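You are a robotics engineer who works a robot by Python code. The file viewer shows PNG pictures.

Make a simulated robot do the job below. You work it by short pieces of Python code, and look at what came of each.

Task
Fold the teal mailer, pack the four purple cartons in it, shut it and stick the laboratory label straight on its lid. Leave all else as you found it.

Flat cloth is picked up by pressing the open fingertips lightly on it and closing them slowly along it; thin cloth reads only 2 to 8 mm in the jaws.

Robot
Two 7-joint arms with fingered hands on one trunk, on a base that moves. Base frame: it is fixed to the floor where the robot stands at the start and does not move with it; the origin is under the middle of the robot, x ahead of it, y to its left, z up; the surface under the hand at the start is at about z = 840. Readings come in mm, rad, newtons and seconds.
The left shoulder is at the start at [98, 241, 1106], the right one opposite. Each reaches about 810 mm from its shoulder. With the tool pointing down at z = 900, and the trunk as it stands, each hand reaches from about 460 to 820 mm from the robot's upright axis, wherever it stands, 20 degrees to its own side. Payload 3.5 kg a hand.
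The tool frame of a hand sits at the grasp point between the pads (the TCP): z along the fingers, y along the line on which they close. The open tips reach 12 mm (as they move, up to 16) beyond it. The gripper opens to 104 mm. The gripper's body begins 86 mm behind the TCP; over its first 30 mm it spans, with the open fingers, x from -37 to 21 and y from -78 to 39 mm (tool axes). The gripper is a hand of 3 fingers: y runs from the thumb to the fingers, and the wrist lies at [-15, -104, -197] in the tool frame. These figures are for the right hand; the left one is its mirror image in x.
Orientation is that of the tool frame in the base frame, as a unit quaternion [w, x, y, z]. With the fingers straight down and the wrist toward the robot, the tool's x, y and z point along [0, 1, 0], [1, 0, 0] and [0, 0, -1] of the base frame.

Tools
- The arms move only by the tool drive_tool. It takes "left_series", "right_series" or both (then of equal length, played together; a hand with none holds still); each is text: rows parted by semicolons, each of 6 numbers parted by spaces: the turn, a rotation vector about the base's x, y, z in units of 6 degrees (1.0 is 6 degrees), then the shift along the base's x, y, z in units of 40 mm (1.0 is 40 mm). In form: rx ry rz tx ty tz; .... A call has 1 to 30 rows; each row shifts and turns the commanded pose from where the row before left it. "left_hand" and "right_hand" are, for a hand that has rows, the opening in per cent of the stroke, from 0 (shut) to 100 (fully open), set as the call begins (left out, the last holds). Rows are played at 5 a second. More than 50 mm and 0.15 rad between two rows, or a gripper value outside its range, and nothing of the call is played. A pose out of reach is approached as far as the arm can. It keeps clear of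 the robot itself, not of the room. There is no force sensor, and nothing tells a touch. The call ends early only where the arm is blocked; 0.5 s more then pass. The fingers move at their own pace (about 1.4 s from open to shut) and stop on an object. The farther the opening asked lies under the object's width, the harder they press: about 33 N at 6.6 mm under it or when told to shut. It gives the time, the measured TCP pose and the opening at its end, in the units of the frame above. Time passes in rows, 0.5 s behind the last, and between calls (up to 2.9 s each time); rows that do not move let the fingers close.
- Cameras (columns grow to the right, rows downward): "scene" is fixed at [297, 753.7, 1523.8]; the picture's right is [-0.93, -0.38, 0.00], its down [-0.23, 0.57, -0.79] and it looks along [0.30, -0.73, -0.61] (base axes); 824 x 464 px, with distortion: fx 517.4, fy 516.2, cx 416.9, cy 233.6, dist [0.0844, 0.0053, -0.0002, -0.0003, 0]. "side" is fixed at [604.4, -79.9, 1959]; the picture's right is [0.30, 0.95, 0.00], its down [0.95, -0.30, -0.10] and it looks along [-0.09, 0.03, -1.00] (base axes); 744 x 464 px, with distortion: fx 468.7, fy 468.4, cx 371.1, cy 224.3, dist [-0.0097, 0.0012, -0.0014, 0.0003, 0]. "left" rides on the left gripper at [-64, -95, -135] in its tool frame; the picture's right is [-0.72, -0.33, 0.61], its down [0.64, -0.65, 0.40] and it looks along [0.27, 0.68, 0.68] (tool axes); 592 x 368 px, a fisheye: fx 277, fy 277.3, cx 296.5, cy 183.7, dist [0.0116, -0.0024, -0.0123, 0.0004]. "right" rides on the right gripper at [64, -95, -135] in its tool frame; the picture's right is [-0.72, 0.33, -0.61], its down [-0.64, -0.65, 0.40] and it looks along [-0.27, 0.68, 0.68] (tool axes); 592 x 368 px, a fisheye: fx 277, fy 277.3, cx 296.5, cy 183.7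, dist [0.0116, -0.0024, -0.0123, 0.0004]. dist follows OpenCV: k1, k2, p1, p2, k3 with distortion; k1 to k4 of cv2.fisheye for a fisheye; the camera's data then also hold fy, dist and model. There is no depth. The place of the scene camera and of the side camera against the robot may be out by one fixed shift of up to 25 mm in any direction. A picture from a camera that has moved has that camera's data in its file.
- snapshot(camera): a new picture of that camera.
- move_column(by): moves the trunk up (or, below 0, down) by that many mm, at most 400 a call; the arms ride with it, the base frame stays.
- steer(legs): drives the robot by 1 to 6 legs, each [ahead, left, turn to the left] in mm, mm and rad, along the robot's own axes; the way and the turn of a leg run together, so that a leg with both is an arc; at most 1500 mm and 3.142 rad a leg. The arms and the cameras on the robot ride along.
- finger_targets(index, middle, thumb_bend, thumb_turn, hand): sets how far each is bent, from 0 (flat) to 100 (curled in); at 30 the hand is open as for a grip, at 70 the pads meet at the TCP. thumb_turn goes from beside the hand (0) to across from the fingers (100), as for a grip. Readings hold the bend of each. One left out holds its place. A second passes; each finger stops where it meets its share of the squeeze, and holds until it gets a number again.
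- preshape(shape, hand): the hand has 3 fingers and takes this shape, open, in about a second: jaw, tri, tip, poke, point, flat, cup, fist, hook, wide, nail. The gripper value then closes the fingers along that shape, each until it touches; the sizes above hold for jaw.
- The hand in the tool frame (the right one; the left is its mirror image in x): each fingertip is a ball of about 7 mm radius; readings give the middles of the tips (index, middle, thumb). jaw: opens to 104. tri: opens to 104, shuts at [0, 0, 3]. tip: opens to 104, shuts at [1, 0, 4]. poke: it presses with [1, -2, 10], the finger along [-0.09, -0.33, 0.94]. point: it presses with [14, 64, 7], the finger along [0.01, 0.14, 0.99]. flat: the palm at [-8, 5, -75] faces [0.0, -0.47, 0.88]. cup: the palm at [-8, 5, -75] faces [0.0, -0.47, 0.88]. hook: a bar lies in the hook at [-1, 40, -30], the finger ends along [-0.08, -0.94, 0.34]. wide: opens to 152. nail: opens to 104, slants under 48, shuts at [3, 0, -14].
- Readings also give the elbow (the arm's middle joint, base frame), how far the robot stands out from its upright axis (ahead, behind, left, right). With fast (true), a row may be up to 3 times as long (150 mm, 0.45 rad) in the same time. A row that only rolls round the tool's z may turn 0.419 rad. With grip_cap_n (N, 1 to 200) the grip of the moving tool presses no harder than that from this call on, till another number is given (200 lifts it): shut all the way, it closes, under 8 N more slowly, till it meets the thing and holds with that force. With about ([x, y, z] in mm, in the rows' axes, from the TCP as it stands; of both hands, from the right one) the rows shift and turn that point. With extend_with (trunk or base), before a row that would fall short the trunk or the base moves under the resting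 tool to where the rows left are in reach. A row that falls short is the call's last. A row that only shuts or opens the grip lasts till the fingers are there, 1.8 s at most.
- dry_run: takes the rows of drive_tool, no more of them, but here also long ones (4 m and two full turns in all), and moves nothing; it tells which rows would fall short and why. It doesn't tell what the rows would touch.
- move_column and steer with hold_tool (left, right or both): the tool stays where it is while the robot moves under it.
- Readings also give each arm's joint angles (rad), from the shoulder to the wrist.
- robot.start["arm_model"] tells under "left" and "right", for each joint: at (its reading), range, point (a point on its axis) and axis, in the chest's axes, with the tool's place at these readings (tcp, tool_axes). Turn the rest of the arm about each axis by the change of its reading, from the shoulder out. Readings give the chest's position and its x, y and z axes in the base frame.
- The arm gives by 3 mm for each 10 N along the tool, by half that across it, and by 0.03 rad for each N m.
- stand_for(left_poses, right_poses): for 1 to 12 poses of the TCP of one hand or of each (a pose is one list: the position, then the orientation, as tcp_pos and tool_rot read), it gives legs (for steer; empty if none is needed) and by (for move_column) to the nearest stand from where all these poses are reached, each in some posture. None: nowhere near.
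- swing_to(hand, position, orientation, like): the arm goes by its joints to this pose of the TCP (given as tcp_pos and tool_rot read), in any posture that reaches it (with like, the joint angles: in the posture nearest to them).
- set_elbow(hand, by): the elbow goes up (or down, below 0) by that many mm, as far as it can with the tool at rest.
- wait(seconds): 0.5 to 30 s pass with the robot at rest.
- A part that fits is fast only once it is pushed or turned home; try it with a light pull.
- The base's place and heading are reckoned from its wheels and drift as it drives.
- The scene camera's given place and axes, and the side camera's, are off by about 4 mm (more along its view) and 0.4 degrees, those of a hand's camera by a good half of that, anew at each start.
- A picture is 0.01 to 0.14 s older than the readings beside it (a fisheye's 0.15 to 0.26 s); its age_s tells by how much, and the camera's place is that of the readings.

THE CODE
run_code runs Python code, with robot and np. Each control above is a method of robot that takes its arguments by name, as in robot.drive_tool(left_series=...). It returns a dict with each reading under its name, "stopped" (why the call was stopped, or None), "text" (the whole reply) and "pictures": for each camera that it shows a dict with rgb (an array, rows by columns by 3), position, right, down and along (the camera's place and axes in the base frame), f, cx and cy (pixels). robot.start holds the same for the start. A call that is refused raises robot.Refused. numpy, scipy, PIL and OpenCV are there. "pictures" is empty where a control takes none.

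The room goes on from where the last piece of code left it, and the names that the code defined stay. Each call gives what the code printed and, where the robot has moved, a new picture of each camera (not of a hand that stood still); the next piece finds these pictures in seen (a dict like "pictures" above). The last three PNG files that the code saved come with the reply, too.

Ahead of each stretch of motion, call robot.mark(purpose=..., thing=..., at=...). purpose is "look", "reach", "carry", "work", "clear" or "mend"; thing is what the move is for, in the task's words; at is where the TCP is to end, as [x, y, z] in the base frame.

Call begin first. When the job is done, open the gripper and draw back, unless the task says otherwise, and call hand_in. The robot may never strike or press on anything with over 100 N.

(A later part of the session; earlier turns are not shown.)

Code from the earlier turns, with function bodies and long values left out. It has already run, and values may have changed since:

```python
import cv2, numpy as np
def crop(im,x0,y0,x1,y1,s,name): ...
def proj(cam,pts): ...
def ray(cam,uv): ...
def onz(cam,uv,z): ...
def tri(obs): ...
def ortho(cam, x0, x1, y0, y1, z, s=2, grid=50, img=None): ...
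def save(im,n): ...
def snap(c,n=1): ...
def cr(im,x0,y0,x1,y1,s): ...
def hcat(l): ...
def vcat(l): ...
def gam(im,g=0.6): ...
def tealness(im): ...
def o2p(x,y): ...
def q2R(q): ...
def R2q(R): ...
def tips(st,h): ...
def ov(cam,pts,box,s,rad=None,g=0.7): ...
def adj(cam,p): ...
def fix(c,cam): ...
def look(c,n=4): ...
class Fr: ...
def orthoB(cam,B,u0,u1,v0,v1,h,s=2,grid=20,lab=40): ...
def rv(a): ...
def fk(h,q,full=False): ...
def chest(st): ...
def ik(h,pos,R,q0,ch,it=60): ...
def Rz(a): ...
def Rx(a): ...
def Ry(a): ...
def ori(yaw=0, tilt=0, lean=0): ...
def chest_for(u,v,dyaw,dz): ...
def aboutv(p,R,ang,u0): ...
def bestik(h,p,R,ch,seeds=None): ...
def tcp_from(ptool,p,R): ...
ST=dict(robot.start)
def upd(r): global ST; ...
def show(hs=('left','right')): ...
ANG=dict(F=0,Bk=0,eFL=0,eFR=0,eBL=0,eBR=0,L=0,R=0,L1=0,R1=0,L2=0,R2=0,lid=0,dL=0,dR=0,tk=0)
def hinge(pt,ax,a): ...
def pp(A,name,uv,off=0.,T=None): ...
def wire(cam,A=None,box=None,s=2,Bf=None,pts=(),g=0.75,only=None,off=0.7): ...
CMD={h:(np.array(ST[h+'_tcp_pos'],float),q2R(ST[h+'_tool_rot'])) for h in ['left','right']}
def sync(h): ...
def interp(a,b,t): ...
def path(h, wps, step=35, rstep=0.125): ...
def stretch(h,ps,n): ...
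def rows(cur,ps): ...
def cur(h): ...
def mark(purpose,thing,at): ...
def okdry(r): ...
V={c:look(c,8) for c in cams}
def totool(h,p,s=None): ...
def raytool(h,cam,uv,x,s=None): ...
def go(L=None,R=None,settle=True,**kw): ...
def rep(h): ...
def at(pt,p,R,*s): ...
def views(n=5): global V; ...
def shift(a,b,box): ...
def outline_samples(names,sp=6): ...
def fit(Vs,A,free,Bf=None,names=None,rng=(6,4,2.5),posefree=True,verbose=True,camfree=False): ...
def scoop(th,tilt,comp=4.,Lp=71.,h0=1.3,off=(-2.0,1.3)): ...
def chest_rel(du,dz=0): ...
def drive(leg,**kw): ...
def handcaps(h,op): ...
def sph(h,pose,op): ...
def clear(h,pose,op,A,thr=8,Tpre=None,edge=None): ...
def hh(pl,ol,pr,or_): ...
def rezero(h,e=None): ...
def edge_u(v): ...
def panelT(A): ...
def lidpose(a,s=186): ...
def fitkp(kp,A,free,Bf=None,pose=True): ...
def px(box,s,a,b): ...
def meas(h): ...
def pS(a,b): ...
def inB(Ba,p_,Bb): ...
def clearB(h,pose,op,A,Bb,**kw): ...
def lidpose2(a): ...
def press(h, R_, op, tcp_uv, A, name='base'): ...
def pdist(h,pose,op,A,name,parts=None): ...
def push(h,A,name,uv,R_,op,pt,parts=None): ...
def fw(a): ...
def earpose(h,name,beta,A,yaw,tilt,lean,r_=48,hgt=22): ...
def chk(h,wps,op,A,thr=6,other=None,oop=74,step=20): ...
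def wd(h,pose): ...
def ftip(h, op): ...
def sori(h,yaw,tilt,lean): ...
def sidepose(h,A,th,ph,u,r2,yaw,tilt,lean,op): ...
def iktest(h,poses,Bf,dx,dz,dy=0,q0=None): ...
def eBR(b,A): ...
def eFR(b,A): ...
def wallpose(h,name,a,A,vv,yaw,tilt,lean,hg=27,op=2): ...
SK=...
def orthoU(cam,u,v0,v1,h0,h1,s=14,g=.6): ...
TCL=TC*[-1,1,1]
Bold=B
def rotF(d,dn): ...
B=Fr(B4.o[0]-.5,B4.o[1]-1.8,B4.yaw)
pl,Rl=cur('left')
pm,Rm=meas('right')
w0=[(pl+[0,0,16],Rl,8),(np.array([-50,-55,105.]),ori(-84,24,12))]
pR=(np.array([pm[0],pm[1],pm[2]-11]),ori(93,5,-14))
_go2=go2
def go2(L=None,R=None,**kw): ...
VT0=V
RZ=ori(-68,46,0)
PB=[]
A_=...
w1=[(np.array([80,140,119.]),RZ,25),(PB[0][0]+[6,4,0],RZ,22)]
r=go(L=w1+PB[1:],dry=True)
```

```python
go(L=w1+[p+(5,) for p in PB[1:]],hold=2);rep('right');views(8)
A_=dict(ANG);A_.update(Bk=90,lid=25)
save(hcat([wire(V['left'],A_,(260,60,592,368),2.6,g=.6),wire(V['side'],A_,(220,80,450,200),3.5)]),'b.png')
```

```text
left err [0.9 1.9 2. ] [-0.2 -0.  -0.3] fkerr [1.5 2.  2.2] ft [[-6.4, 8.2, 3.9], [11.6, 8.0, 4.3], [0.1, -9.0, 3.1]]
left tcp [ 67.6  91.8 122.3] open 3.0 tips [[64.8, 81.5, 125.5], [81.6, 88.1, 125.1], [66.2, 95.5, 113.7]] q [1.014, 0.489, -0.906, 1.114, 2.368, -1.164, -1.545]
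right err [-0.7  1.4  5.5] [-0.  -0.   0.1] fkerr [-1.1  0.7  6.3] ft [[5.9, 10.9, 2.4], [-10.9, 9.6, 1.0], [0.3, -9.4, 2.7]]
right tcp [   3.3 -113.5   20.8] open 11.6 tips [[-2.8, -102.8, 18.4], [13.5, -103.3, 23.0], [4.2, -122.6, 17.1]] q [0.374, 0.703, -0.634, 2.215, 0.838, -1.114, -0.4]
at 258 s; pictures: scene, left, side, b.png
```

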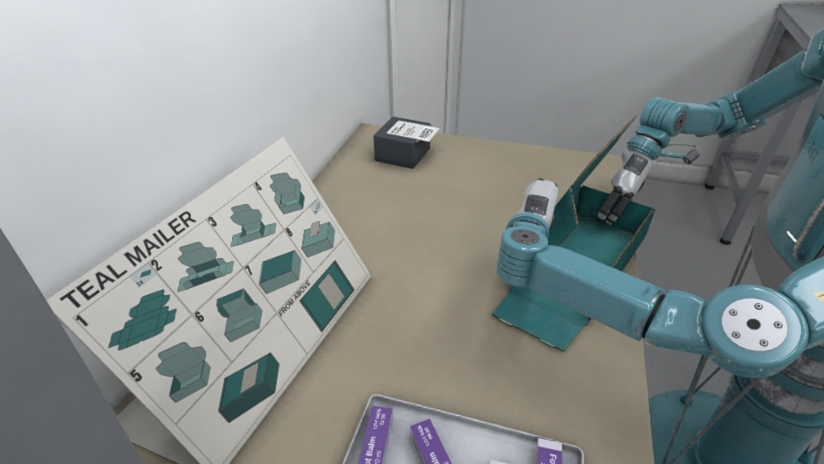

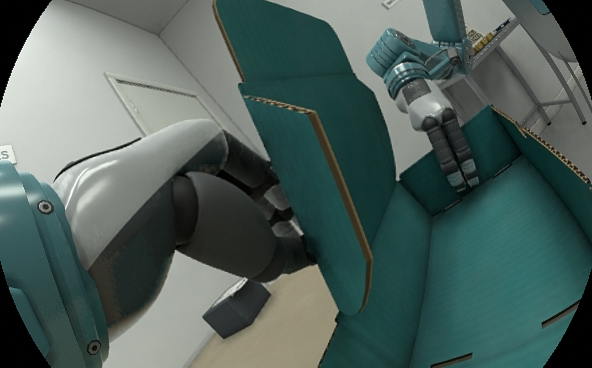

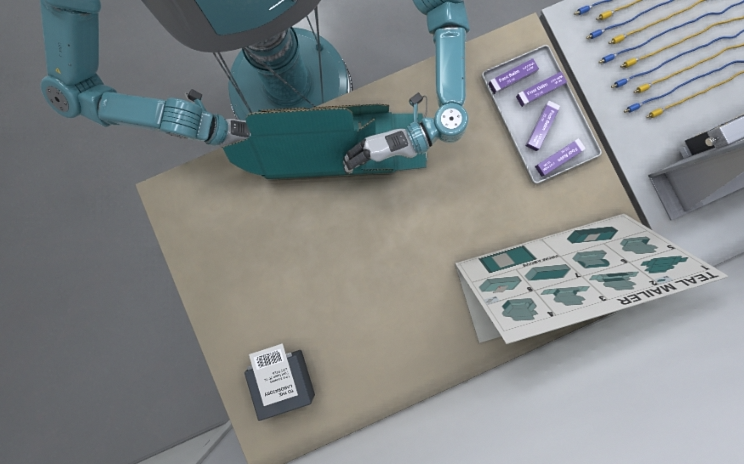

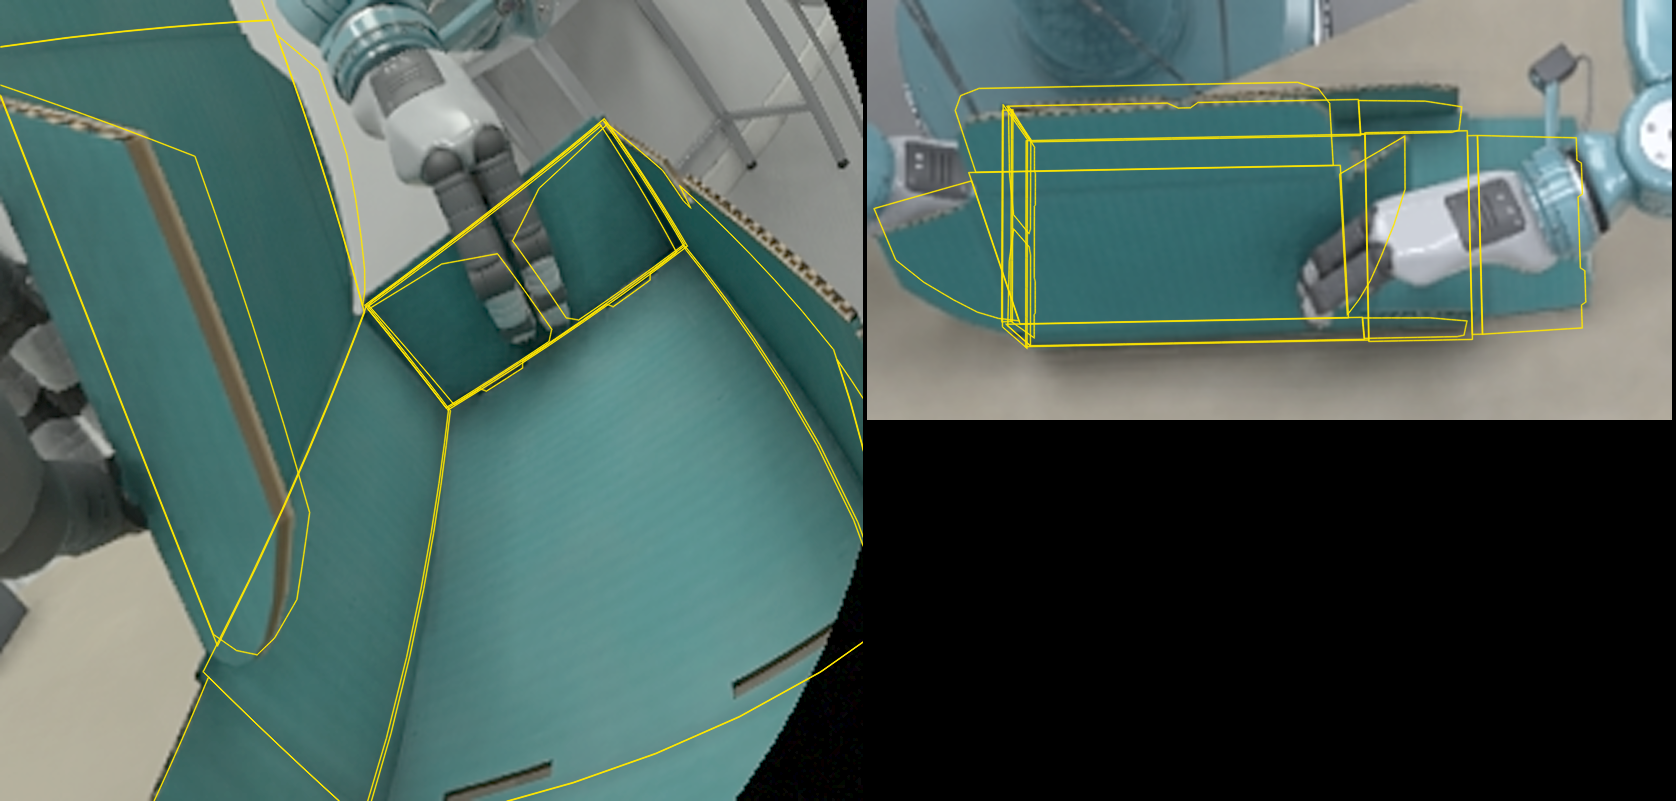

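```python
views(16)
def strip(cam,Bf,u0,u1,v0,v1,h,s=10):
    im=orthoB(cam,Bf,u0,u1,v0,v1,h,s,0);return im
Bq,Aq=fit({c:V[c] for c in('side','scene','left','right')},ANG,['F'],Bf=Fr(*B.w([-4,0,0])[:2],B.yaw+2),rng=(6,4,3,2))
im1=strip(VT0['left'],B,-75,75,100,205,2.4,6);im2=strip(V['left'],Bq,-75,75,100,135,2.4,6)
def ruler(im,v1,s):
    im=np.ascontiguousarray(gam(im,.7))
    for v in range(100,int(v1)+1,5):
        c=int((v1-v)*s);cv2.line(im,(c,0),(c,10),(255,255,0),1);cv2.putText(im,str(v),(c-10,22),0,.33,(255,255,0),1)
    return im
save(hcat([ruler(im1,205,6),ruler(im2,135,6)]),'a.png')
for nm,cam,Bf in(('far',VT0['left'],B),('near',V['left'],Bq)):
  for u0,u1 in((-50,-28),(-18,18),(28,50)):
    im=strip(cam,Bf,u0,u1,104,124,2.4,2).astype(float).mean((0,2));print(nm,u0,dict(zip(np.arange(124,104,-.5).tolist(),im.round().astype(int).tolist())))
```

```text
shift [-4.4  0.3] dyaw 1.88 {'F': 90.5} {'side': (187, [0.6, 0.1, -0.1]), 'scene': (148, [-0.3, -0.0, -0.1]), 'left': (57, [0.4, -7.2, -2.2]), 'right': (222, [-0.7, -2.1, 4.0])} rms 1.05
far -50 {124.0: 79, 123.5: 78, 123.0: 77, 122.5: 76, 122.0: 75, 121.5: 74, 121.0: 74, 120.5: 73, 120.0: 71, 119.5: 71, 119.0: 72, 118.5: 73, 118.0: 75, 117.5: 77, 117.0: 79, 116.5: 81, 116.0: 82, 115.5: 81, 115.0: 74, 114.5: 60, 114.0: 41, 113.5: 22, 113.0: 9, 112.5: 4, 112.0: 5, 111.5: 13, 111.0: 29, 110.5: 51, 110.0: 72, 109.5: 85, 109.0: 89, 108.5: 87, 108.0: 85, 107.5: 83, 107.0: 82, 106.5: 82, 106.0: 81, 105.5: 81, 105.0: 80, 104.5: 80}
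far -18 {124.0: 87, 123.5: 86, 123.0: 85, 122.5: 83, 122.0: 82, 121.5: 81, 121.0: 80, 120.5: 79, 120.0: 78, 119.5: 78, 119.0: 78, 118.5: 80, 118.0: 81, 117.5: 82, 117.0: 83, 116.5: 84, 116.0: 84, 115.5: 85, 115.0: 85, 114.5: 86, 114.0: 86, 113.5: 85, 113.0: 85, 112.5: 85, 112.0: 85, 111.5: 86, 111.0: 86, 110.5: 86, 110.0: 86, 109.5: 87, 109.0: 87, 108.5: 87, 108.0: 87, 107.5: 87, 107.0: 87, 106.5: 87, 106.0: 86, 105.5: 86, 105.0: 85, 104.5: 85}
far 28 {124.0: 74, 123.5: 73, 123.0: 72, 122.5: 71, 122.0: 70, 121.5: 70, 121.0: 69, 120.5: 67, 120.0: 66, 119.5: 65, 119.0: 64, 118.5: 65, 118.0: 67, 117.5: 68, 117.0: 71, 116.5: 73, 116.0: 74, 115.5: 73, 115.0: 68, 114.5: 58, 114.0: 45, 113.5: 30, 113.0: 17, 112.5: 8, 112.0: 5, 111.5: 7, 111.0: 16, 110.5: 30, 110.0: 46, 109.5: 61, 109.0: 71, 108.5: 75, 108.0: 74, 107.5: 73, 107.0: 71, 106.5: 69, 106.0: 69, 105.5: 68, 105.0: 68, 104.5: 68}
near -50 {124.0: 30, 123.5: 32, 123.0: 34, 122.5: 35, 122.0: 36, 121.5: 37, 121.0: 39, 120.5: 40, 120.0: 41, 119.5: 42, 119.0: 44, 118.5: 45, 118.0: 47, 117.5: 48, 117.0: 48, 116.5: 50, 116.0: 53, 115.5: 55, 115.0: 58, 114.5: 60, 114.0: 63, 113.5: 66, 113.0: 70, 112.5: 66, 112.0: 58, 111.5: 54, 111.0: 54, 110.5: 56, 110.0: 51, 109.5: 29, 109.0: 10, 108.5: 8, 108.0: 20, 107.5: 58, 107.0: 87, 106.5: 86, 106.0: 83, 105.5: 82, 105.0: 82, 104.5: 81}
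near -18 {124.0: 71, 123.5: 75, 123.0: 78, 122.5: 81, 122.0: 84, 121.5: 85, 121.0: 84, 120.5: 83, 120.0: 82, 119.5: 81, 119.0: 80, 118.5: 79, 118.0: 79, 117.5: 78, 117.0: 76, 116.5: 76, 116.0: 79, 115.5: 80, 115.0: 80, 114.5: 81, 114.0: 82, 113.5: 82, 113.0: 83, 112.5: 83, 112.0: 84, 111.5: 84, 111.0: 84, 110.5: 84, 110.0: 84, 109.5: 84, 109.0: 84, 108.5: 84, 108.0: 84, 107.5: 84, 107.0: 85, 106.5: 85, 106.0: 86, 105.5: 86, 105.0: 86, 104.5: 86}
near 28 {124.0: 0, 123.5: 0, 123.0: 0, 122.5: 0, 122.0: 0, 121.5: 0, 121.0: 0, 120.5: 0, 120.0: 0, 119.5: 0, 119.0: 0, 118.5: 0, 118.0: 2, 117.5: 7, 117.0: 11, 116.5: 16, 116.0: 21, 115.5: 26, 115.0: 31, 114.5: 36, 114.0: 41, 113.5: 47, 113.0: 53, 112.5: 56, 112.0: 52, 111.5: 48, 111.0: 49, 110.5: 51, 110.0: 50, 109.5: 37, 109.0: 18, 108.5: 8, 108.0: 12, 107.5: 33, 107.0: 62, 106.5: 75, 106.0: 73, 105.5: 71, 105.0: 70, 104.5: 70}
at 258 s; pictures: a.png
```

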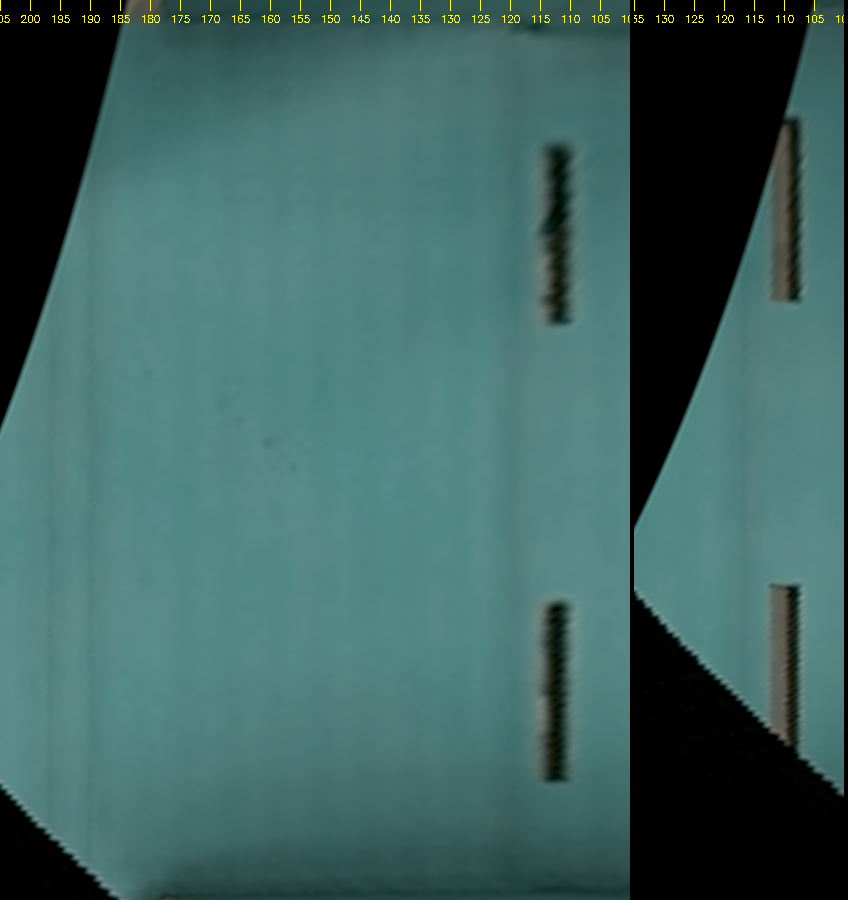

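```python
B=Fr(Bq.o[0]-.5,Bq.o[1]-2,Bq.yaw);show()
pm,Rm=meas('right');Rn=ori(90,-3,-9)
pn=at(ftip('right',24),(6,-99,11),Rn)[0];print(pn,clear('right',(pn,Rn),24,ANG,10))
mark('mend','floor of the teal mailer: hold it down',pn)
go(R=[(pm+[0,-1,-1],Rm,6)],hold=0,quiet=True)
go(R=[(pn+[0,0,4],Rn,3),(pn+[0,0,-12],Rn,4)],rh=23,hold=1)
views(5)
B4,A4=fit({c:V[c] for c in('side','scene','right')},ANG,['F'],rng=(6,4,3,2))
save(hcat([wire(V['left'],ANG,(260,60,592,368),2.6,g=.6,Bf=B4),wire(V['right'],ANG,(160,40,460,340),2.6,Bf=B4)]),'b.png')
```

```text
left tcp [ 75.   91.1 122.3] open 3.0 tips [[71.8, 81.0, 125.5], [88.8, 86.9, 125.1], [73.7, 94.9, 113.7]] q [1.014, 0.489, -0.906, 1.114, 2.368, -1.164, -1.545]
right tcp [   4.  -112.    20.8] open 11.6 tips [[-1.8, -101.0, 18.4], [14.5, -102.1, 23.0], [4.6, -121.1, 17.1]] q [0.374, 0.703, -0.634, 2.215, 0.838, -1.114, -0.4]
[   2.81037493 -118.08514058   15.15736708] {'base': ('i', 0.5, 'in'), 'eBR': ('m', 8.2, 'in'), 'eFR': ('i', 8.4, 'in'), 'R2': ('m', 2.8, 'out'), 'table': ('i', 2.8)}
right err [-2.   2.3 11.3] [ 1.  -0.   0.2] fkerr [-1.4  3.2 11.7] ft [[5.3, 13.5, 1.5], [-10.7, 19.1, 4.8], [-0.3, -20.0, 3.1]]
right tcp [   0.8 -115.8   14.5] open 24.0 tips [[-4.1, -102.4, 11.7], [12.3, -96.9, 10.8], [1.5, -135.9, 12.2]] q [0.461, 0.637, -0.696, 2.19, 0.773, -1.304, -0.291]
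shift [-2.6 -3.9] dyaw 0.51 {'F': 90.1} {'side': (186, [0.6, -0.0, -0.0]), 'scene': (156, [-0.4, 0.0, -0.1]), 'right': (208, [-0.0, -3.0, 3.1])} rms 0.82
at 261 s; pictures: scene, right, side, b.png
```

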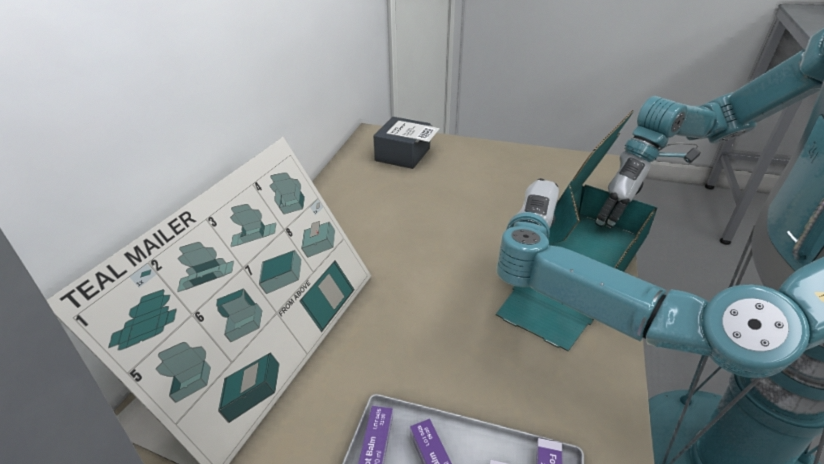

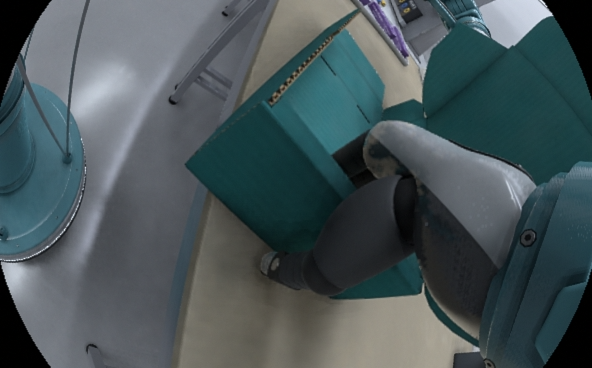

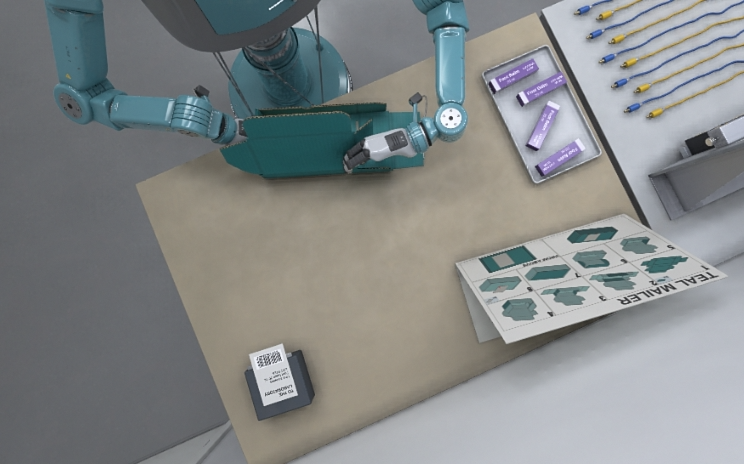

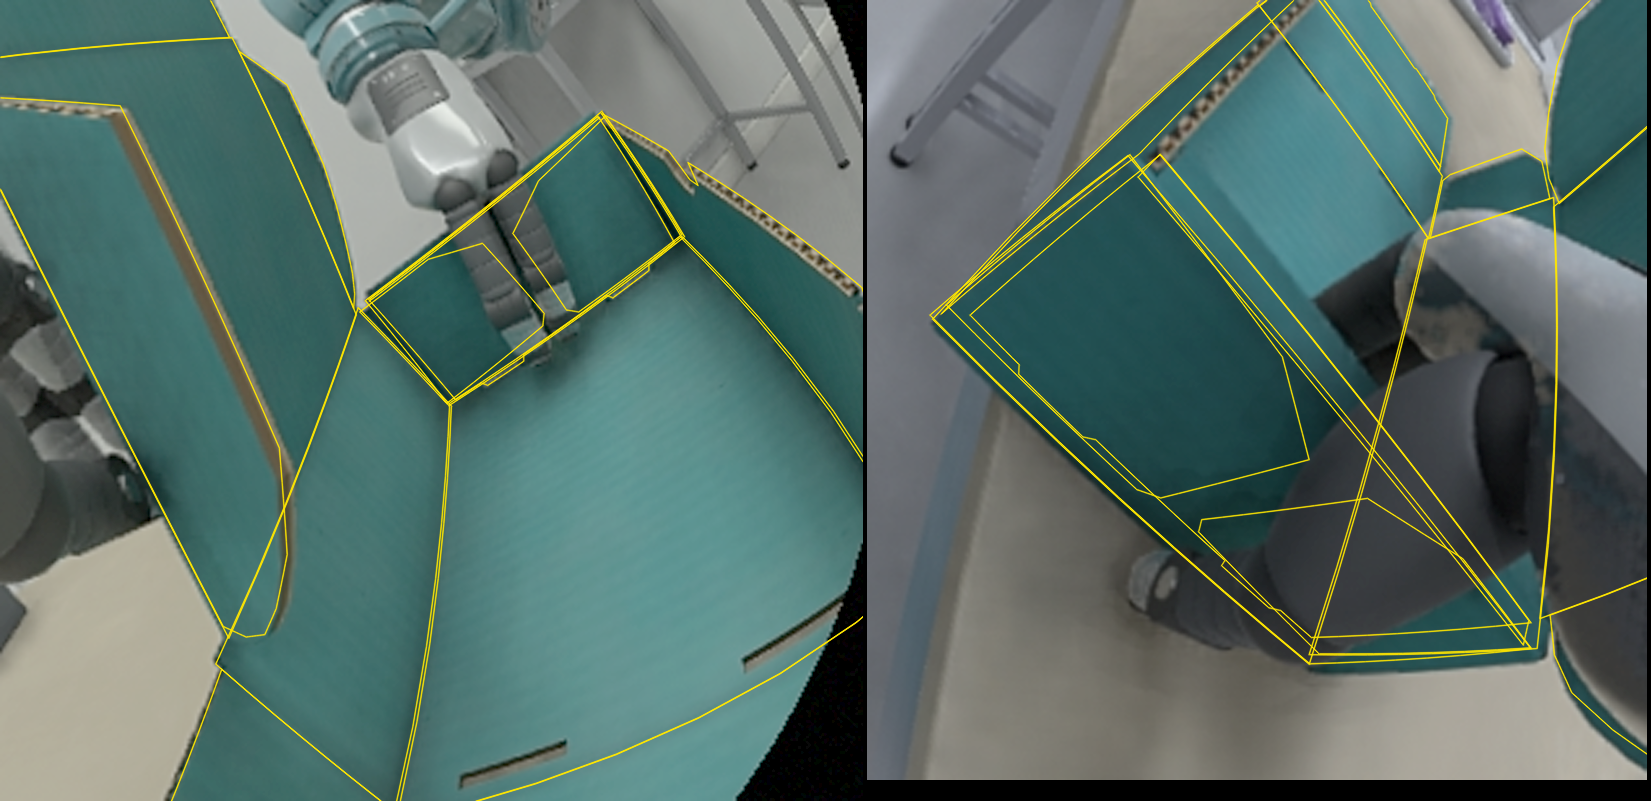

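```python
VT1=views(12)
B=Fr(B4.o[0]-.3,B4.o[1]-2,B4.yaw)
pl,Rl=cur('left')
mark('mend','back wall of the teal mailer: push it upright',pl+[-15,0,0])
go(L=[(pl+[-15,0,0],Rl,4)],hold=2);views(12)
A_=dict(ANG);A_.update(Bk=89.5,lid=25)
B4,A4=fit({c:V[c] for c in('side','scene','right')},A_,['F','lid'],rng=(6,4,3,2))
save(hcat([wire(V['left'],A4,(260,60,592,368),2.6,g=.6,Bf=B4),wire(V['right'],A4,(160,40,460,340),2.6,Bf=B4)]),'b.png')
save(hcat([gam(cr(VT1['left']['rgb'],425,140,530,225,8),.6),gam(cr(V['left']['rgb'],410,150,515,235,8),.6)]),'a.png')
```

```text
left err [0.4 0.1 1.3] [ 0.1 -0.  -0.3] fkerr [ 0.8 -1.2  0.1] ft [[-6.4, 8.2, 3.9], [11.6, 8.0, 4.3], [0.2, -9.4, 3.7]]
left tcp [ 62.7  94.5 121.6] open 2.0 tips [[59.5, 84.4, 124.8], [76.5, 90.2, 124.4], [61.6, 98.3, 112.3]] q [0.986, 0.546, -0.93, 1.206, 2.398, -1.121, -1.543]
shift [-3.1  4.8] dyaw 1.5 {'F': 87.8, 'lid': 23.2} {'side': (199, [0.1, -0.0, -0.0]), 'scene': (123, [-0.1, 0.0, -0.0]), 'right': (189, [-1.7, -1.9, 1.1])} rms 0.79
at 262 s; pictures: scene, left, side, b.png, a.png
```

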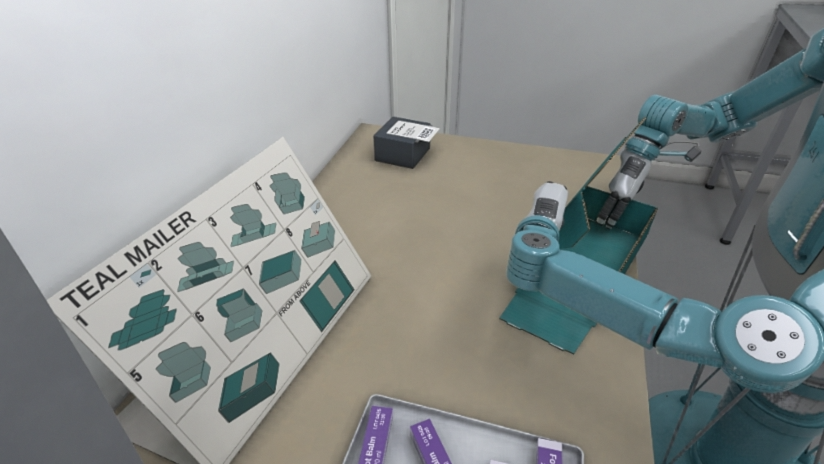

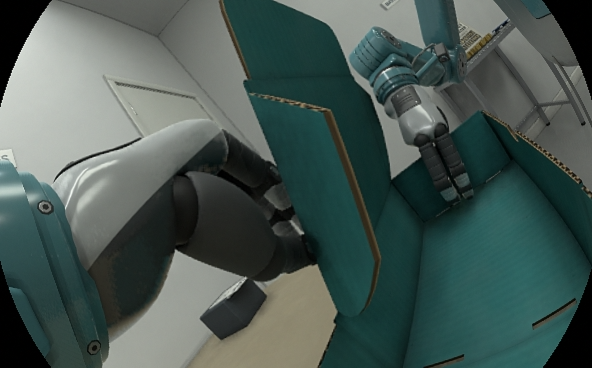

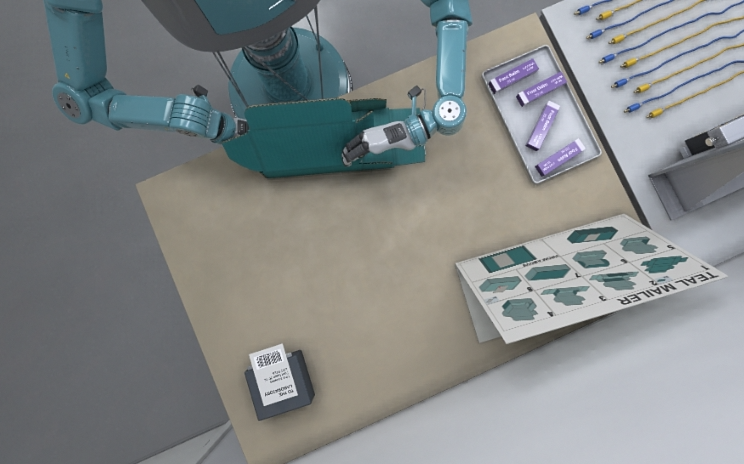

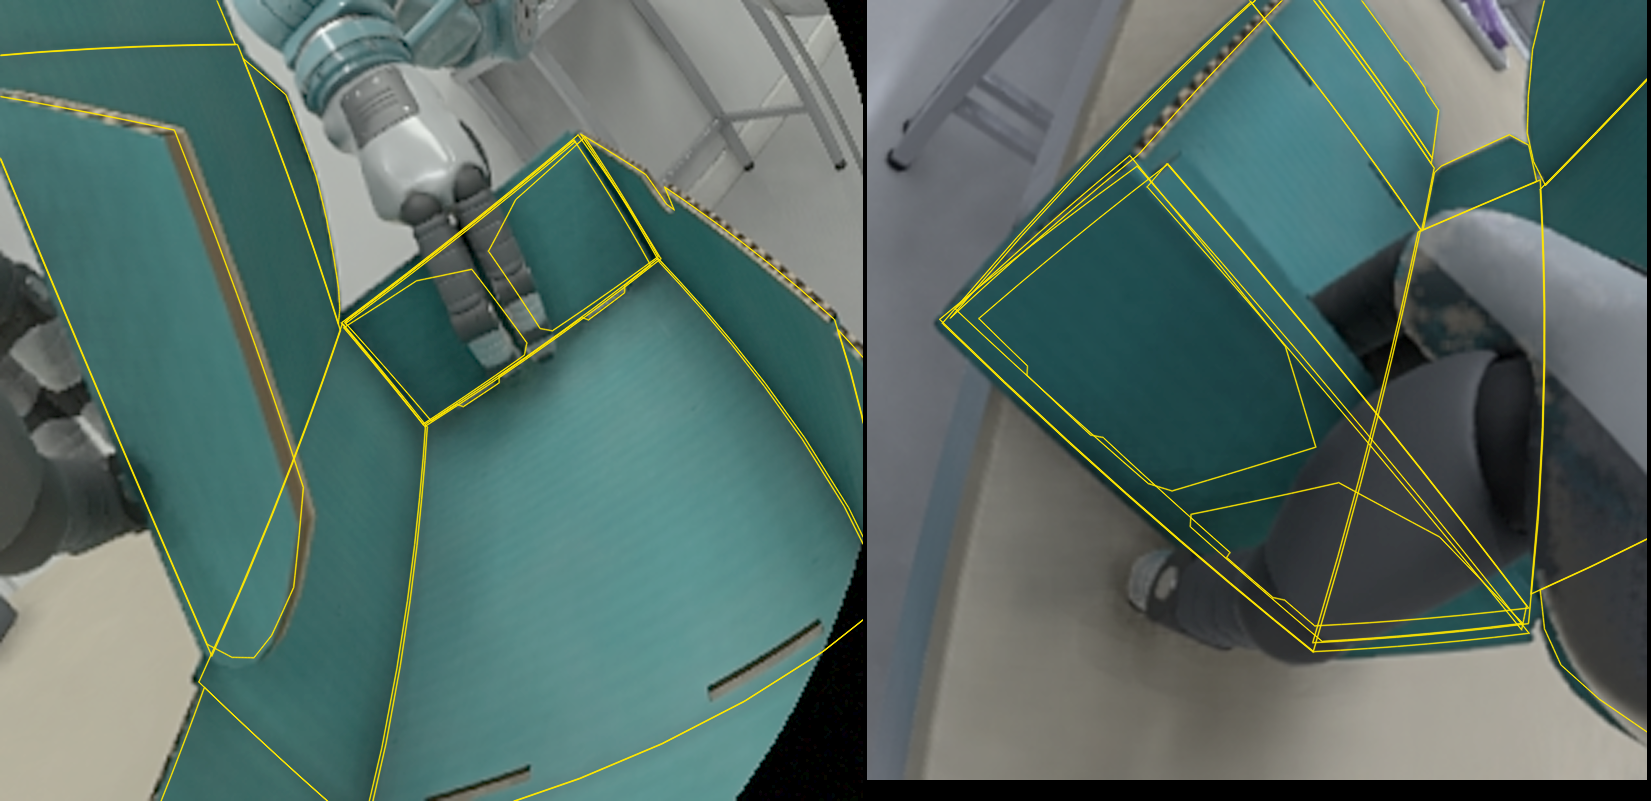

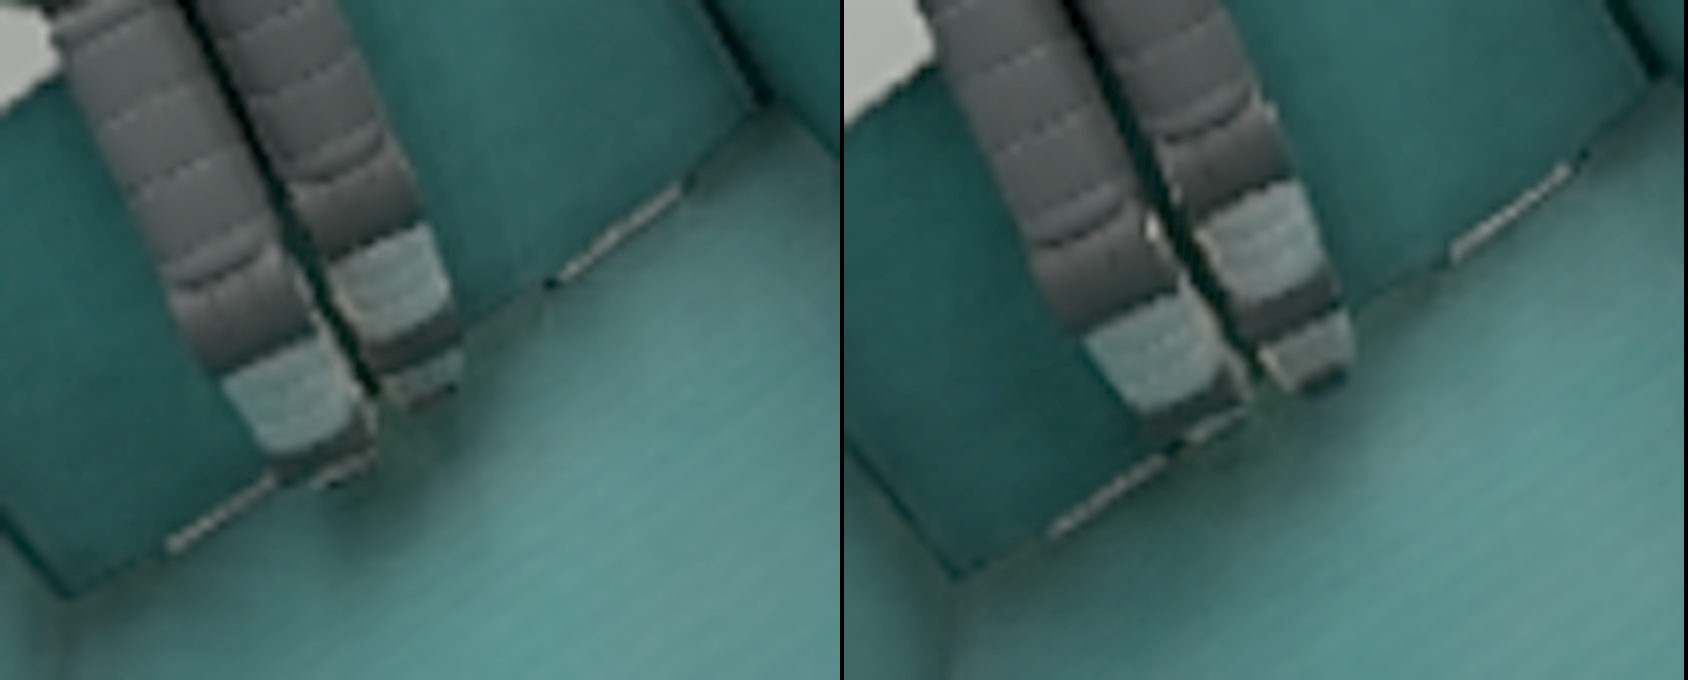

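```python
B=Fr(B4.o[0]-1,B4.o[1]-2,B4.yaw);ANG.update(F=88,Bk=89,lid=23.5);show(['right'])
pm,Rm=meas('right')
R1_=ori(90,10,-13);p1=np.array([0,-114.5,36.])
print(clear('right',(p1,R1_),8,ANG,12),clear('right',(p1,ori(90,-14,-13)),8,ANG,12))
mark('work','right inner wall of the teal mailer: press it out and down',p1)
go(R=[(pm+[0,0,2],Rm,14),(p1,R1_,8)],hold=0,quiet=True)
go(R=[(p1,R1_)],rh=0,grip_cap_n=200,hold=2)
VA=views(8)
R2_=ori(90,-14,-13);p2=p1+[0,1.2,-9]
go(R=[(p1+[0,0,-7],R1_,4),(p2,R2_)],hold=2)
views(12)
save(hcat([gam(cr(VA['left']['rgb'],410,150,515,235,8),.6),gam(cr(V['left']['rgb'],410,150,515,235,8),.6)]),'a.png')
```

```text
right tcp [   2.  -114.    16.6] open 23.6 tips [[-2.8, -93.9, 11.0], [14.0, -94.8, 14.2], [2.0, -134.1, 14.1]] q [0.459, 0.642, -0.691, 2.196, 0.782, -1.302, -0.293]
{'eBR': ('t', 1.8, 'out'), 'eFR': ('t', 2.9, 'out'), 'R': ('t', -1.9, 'out'), 'R1': ('i', 9.2, 'out'), 'R2': ('i', -0.9, 'out')} {'eBR': ('m', 2.7, 'in'), 'eFR': ('i', 2.9, 'in'), 'R': ('t', -1.1, 'out'), 'R1': ('t', 4.9, 'in'), 'R2': ('m', -2.6, 'out'), 'dR': ('wr', 8.9, 'in')}
right err [-0.7 -0.9  2. ] [-0.1  0.5  0.3] fkerr [-0.7 -1.  -0.2] ft [[4.9, 18.1, 2.6], [-11.9, 14.7, 5.3], [0.9, -2.1, 0.9]]
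right tcp [  -0.7 -115.4   38. ] open 9.6 tips [[-5.7, -97.2, 37.5], [11.4, -100.0, 38.0], [-1.3, -117.3, 36.6]] q [0.321, 0.754, -0.581, 2.276, 0.895, -1.049, -0.445]
right err [-2.8 -0.2  0.5] [0.1 0.5 0.4] fkerr [-1.3 -1.3 -0.2] ft [[6.1, 13.8, 1.1], [-10.4, 12.8, 5.0], [1.4, -5.2, 2.6]]
right tcp [  -2.8 -113.5   27.5] open 8.5 tips [[-7.9, -100.4, 21.9], [9.0, -102.2, 22.0], [-3.8, -119.2, 25.9]] q [0.588, 0.529, -0.805, 2.217, 0.644, -1.607, -0.209]
at 267 s; pictures: scene, right, side, a.png
```

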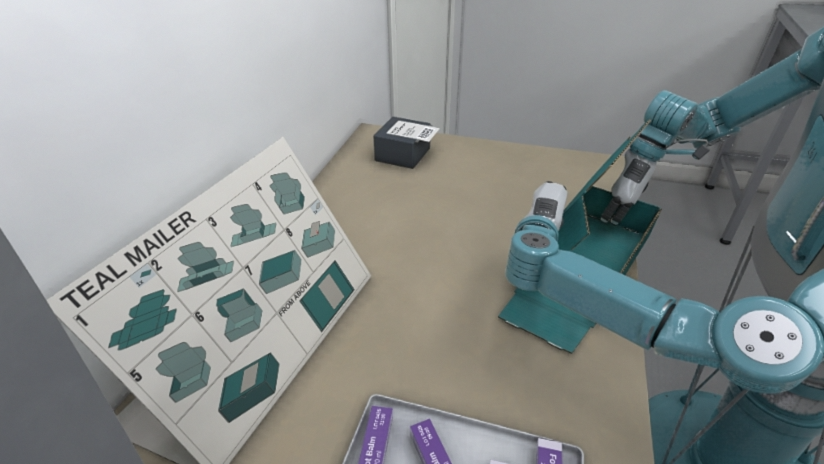

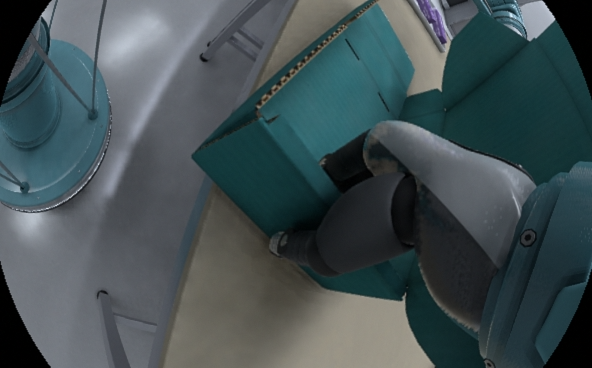

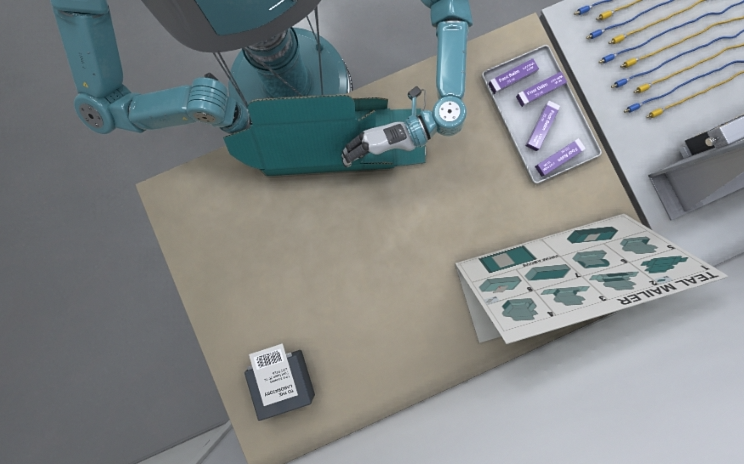

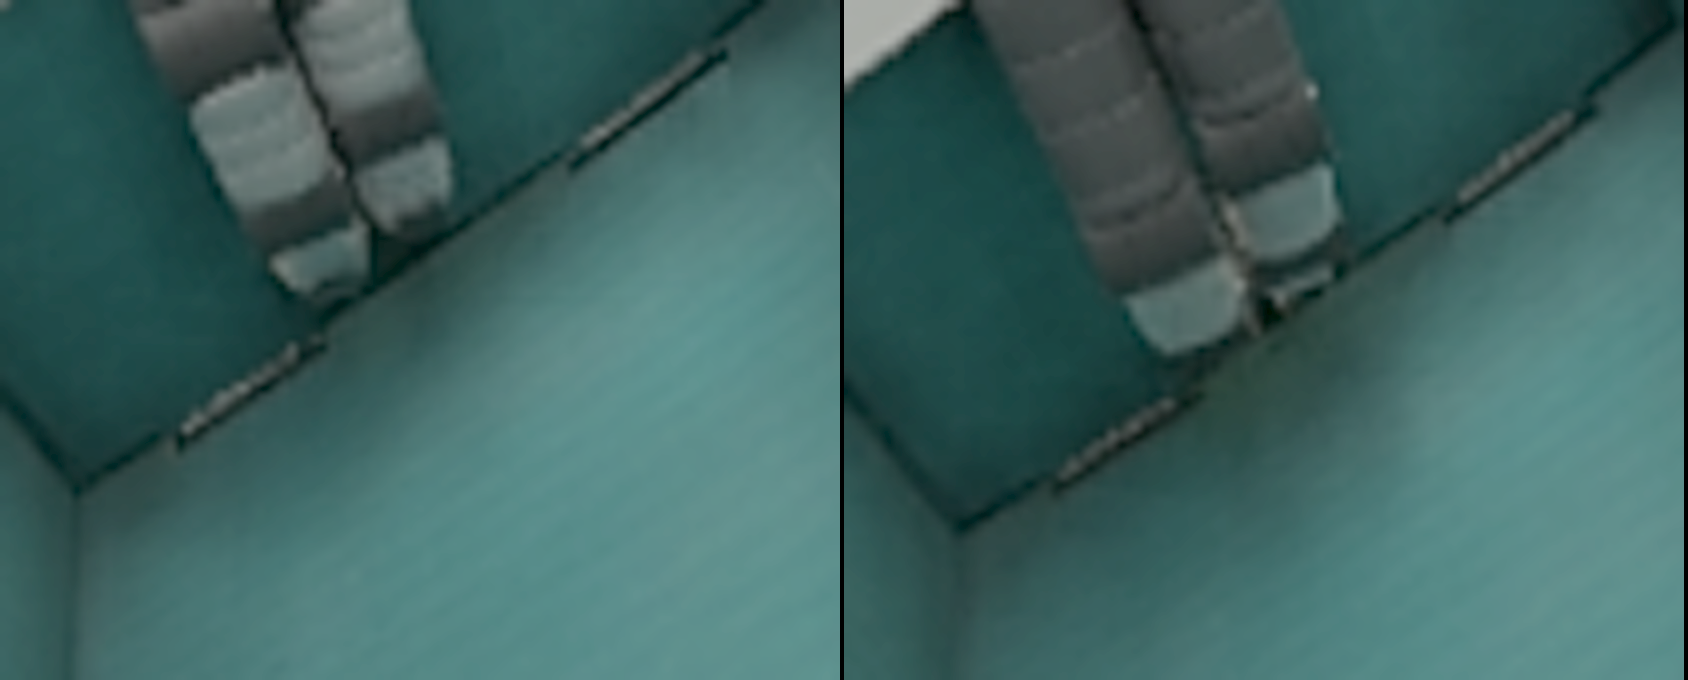

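```python
import inspect
print(ANG); print(B.o,B.yaw)
V=views(3)
save(hcat([V['left']['rgb'],V['right']['rgb']]),'a.png') if False else None
```

```text
{'F': 88, 'Bk': 89, 'eFL': 0, 'eFR': 90, 'eBL': 0, 'eBR': 90, 'L': 0, 'R': 90, 'L1': 0, 'R1': 85, 'L2': 0, 'R2': 95, 'lid': 23.5, 'dL': 52, 'dR': 0, 'tk': 0, 'P': 0}
[ 283.80032576 -133.65933119  840.        ] -12.721875096417465
at 267 s; pictures: none, as the robot has not moved
```

```python
print(SK)
save(vcat([hcat([V['scene']['rgb'],V['side']['rgb']]),hcat([V['left']['rgb'],V['right']['rgb']])]),'a.png')
save(hcat([wire(V['left'],box=(300,60,592,300),s=3),gam(cr(V['left']['rgb'],300,60,592,300,3),.75)]),'b.png')
save(hcat([wire(V['right'],s=1.5),gam(cr(V['right']['rgb'],0,0,592,368,1.5),.75)]),'c.png')
```

```text
[(0, 0, -58, 35, 80, 0, -68), (10, 2, -58, 35, 80, 4, -68), (25, 8, -50, 32, 80, 14, -62), (45, 14, -42, 32, 82, 28, -52), (65, 20, -32, 33, 86, 38, -42), (80, 26, -24, 34, 88, 40, -34), (91, 36, -17, 36, 90, 36, -27), (92, 55, -12, 39, 90, 28, -22), (92, 75, -8, 42, 90, 20, -18), (92, 95, -5, 45, 90, 12, -14), (91, 118, -4, 48, 90, 5, -12)]
at 267 s; pictures: a.png, b.png, c.png
```

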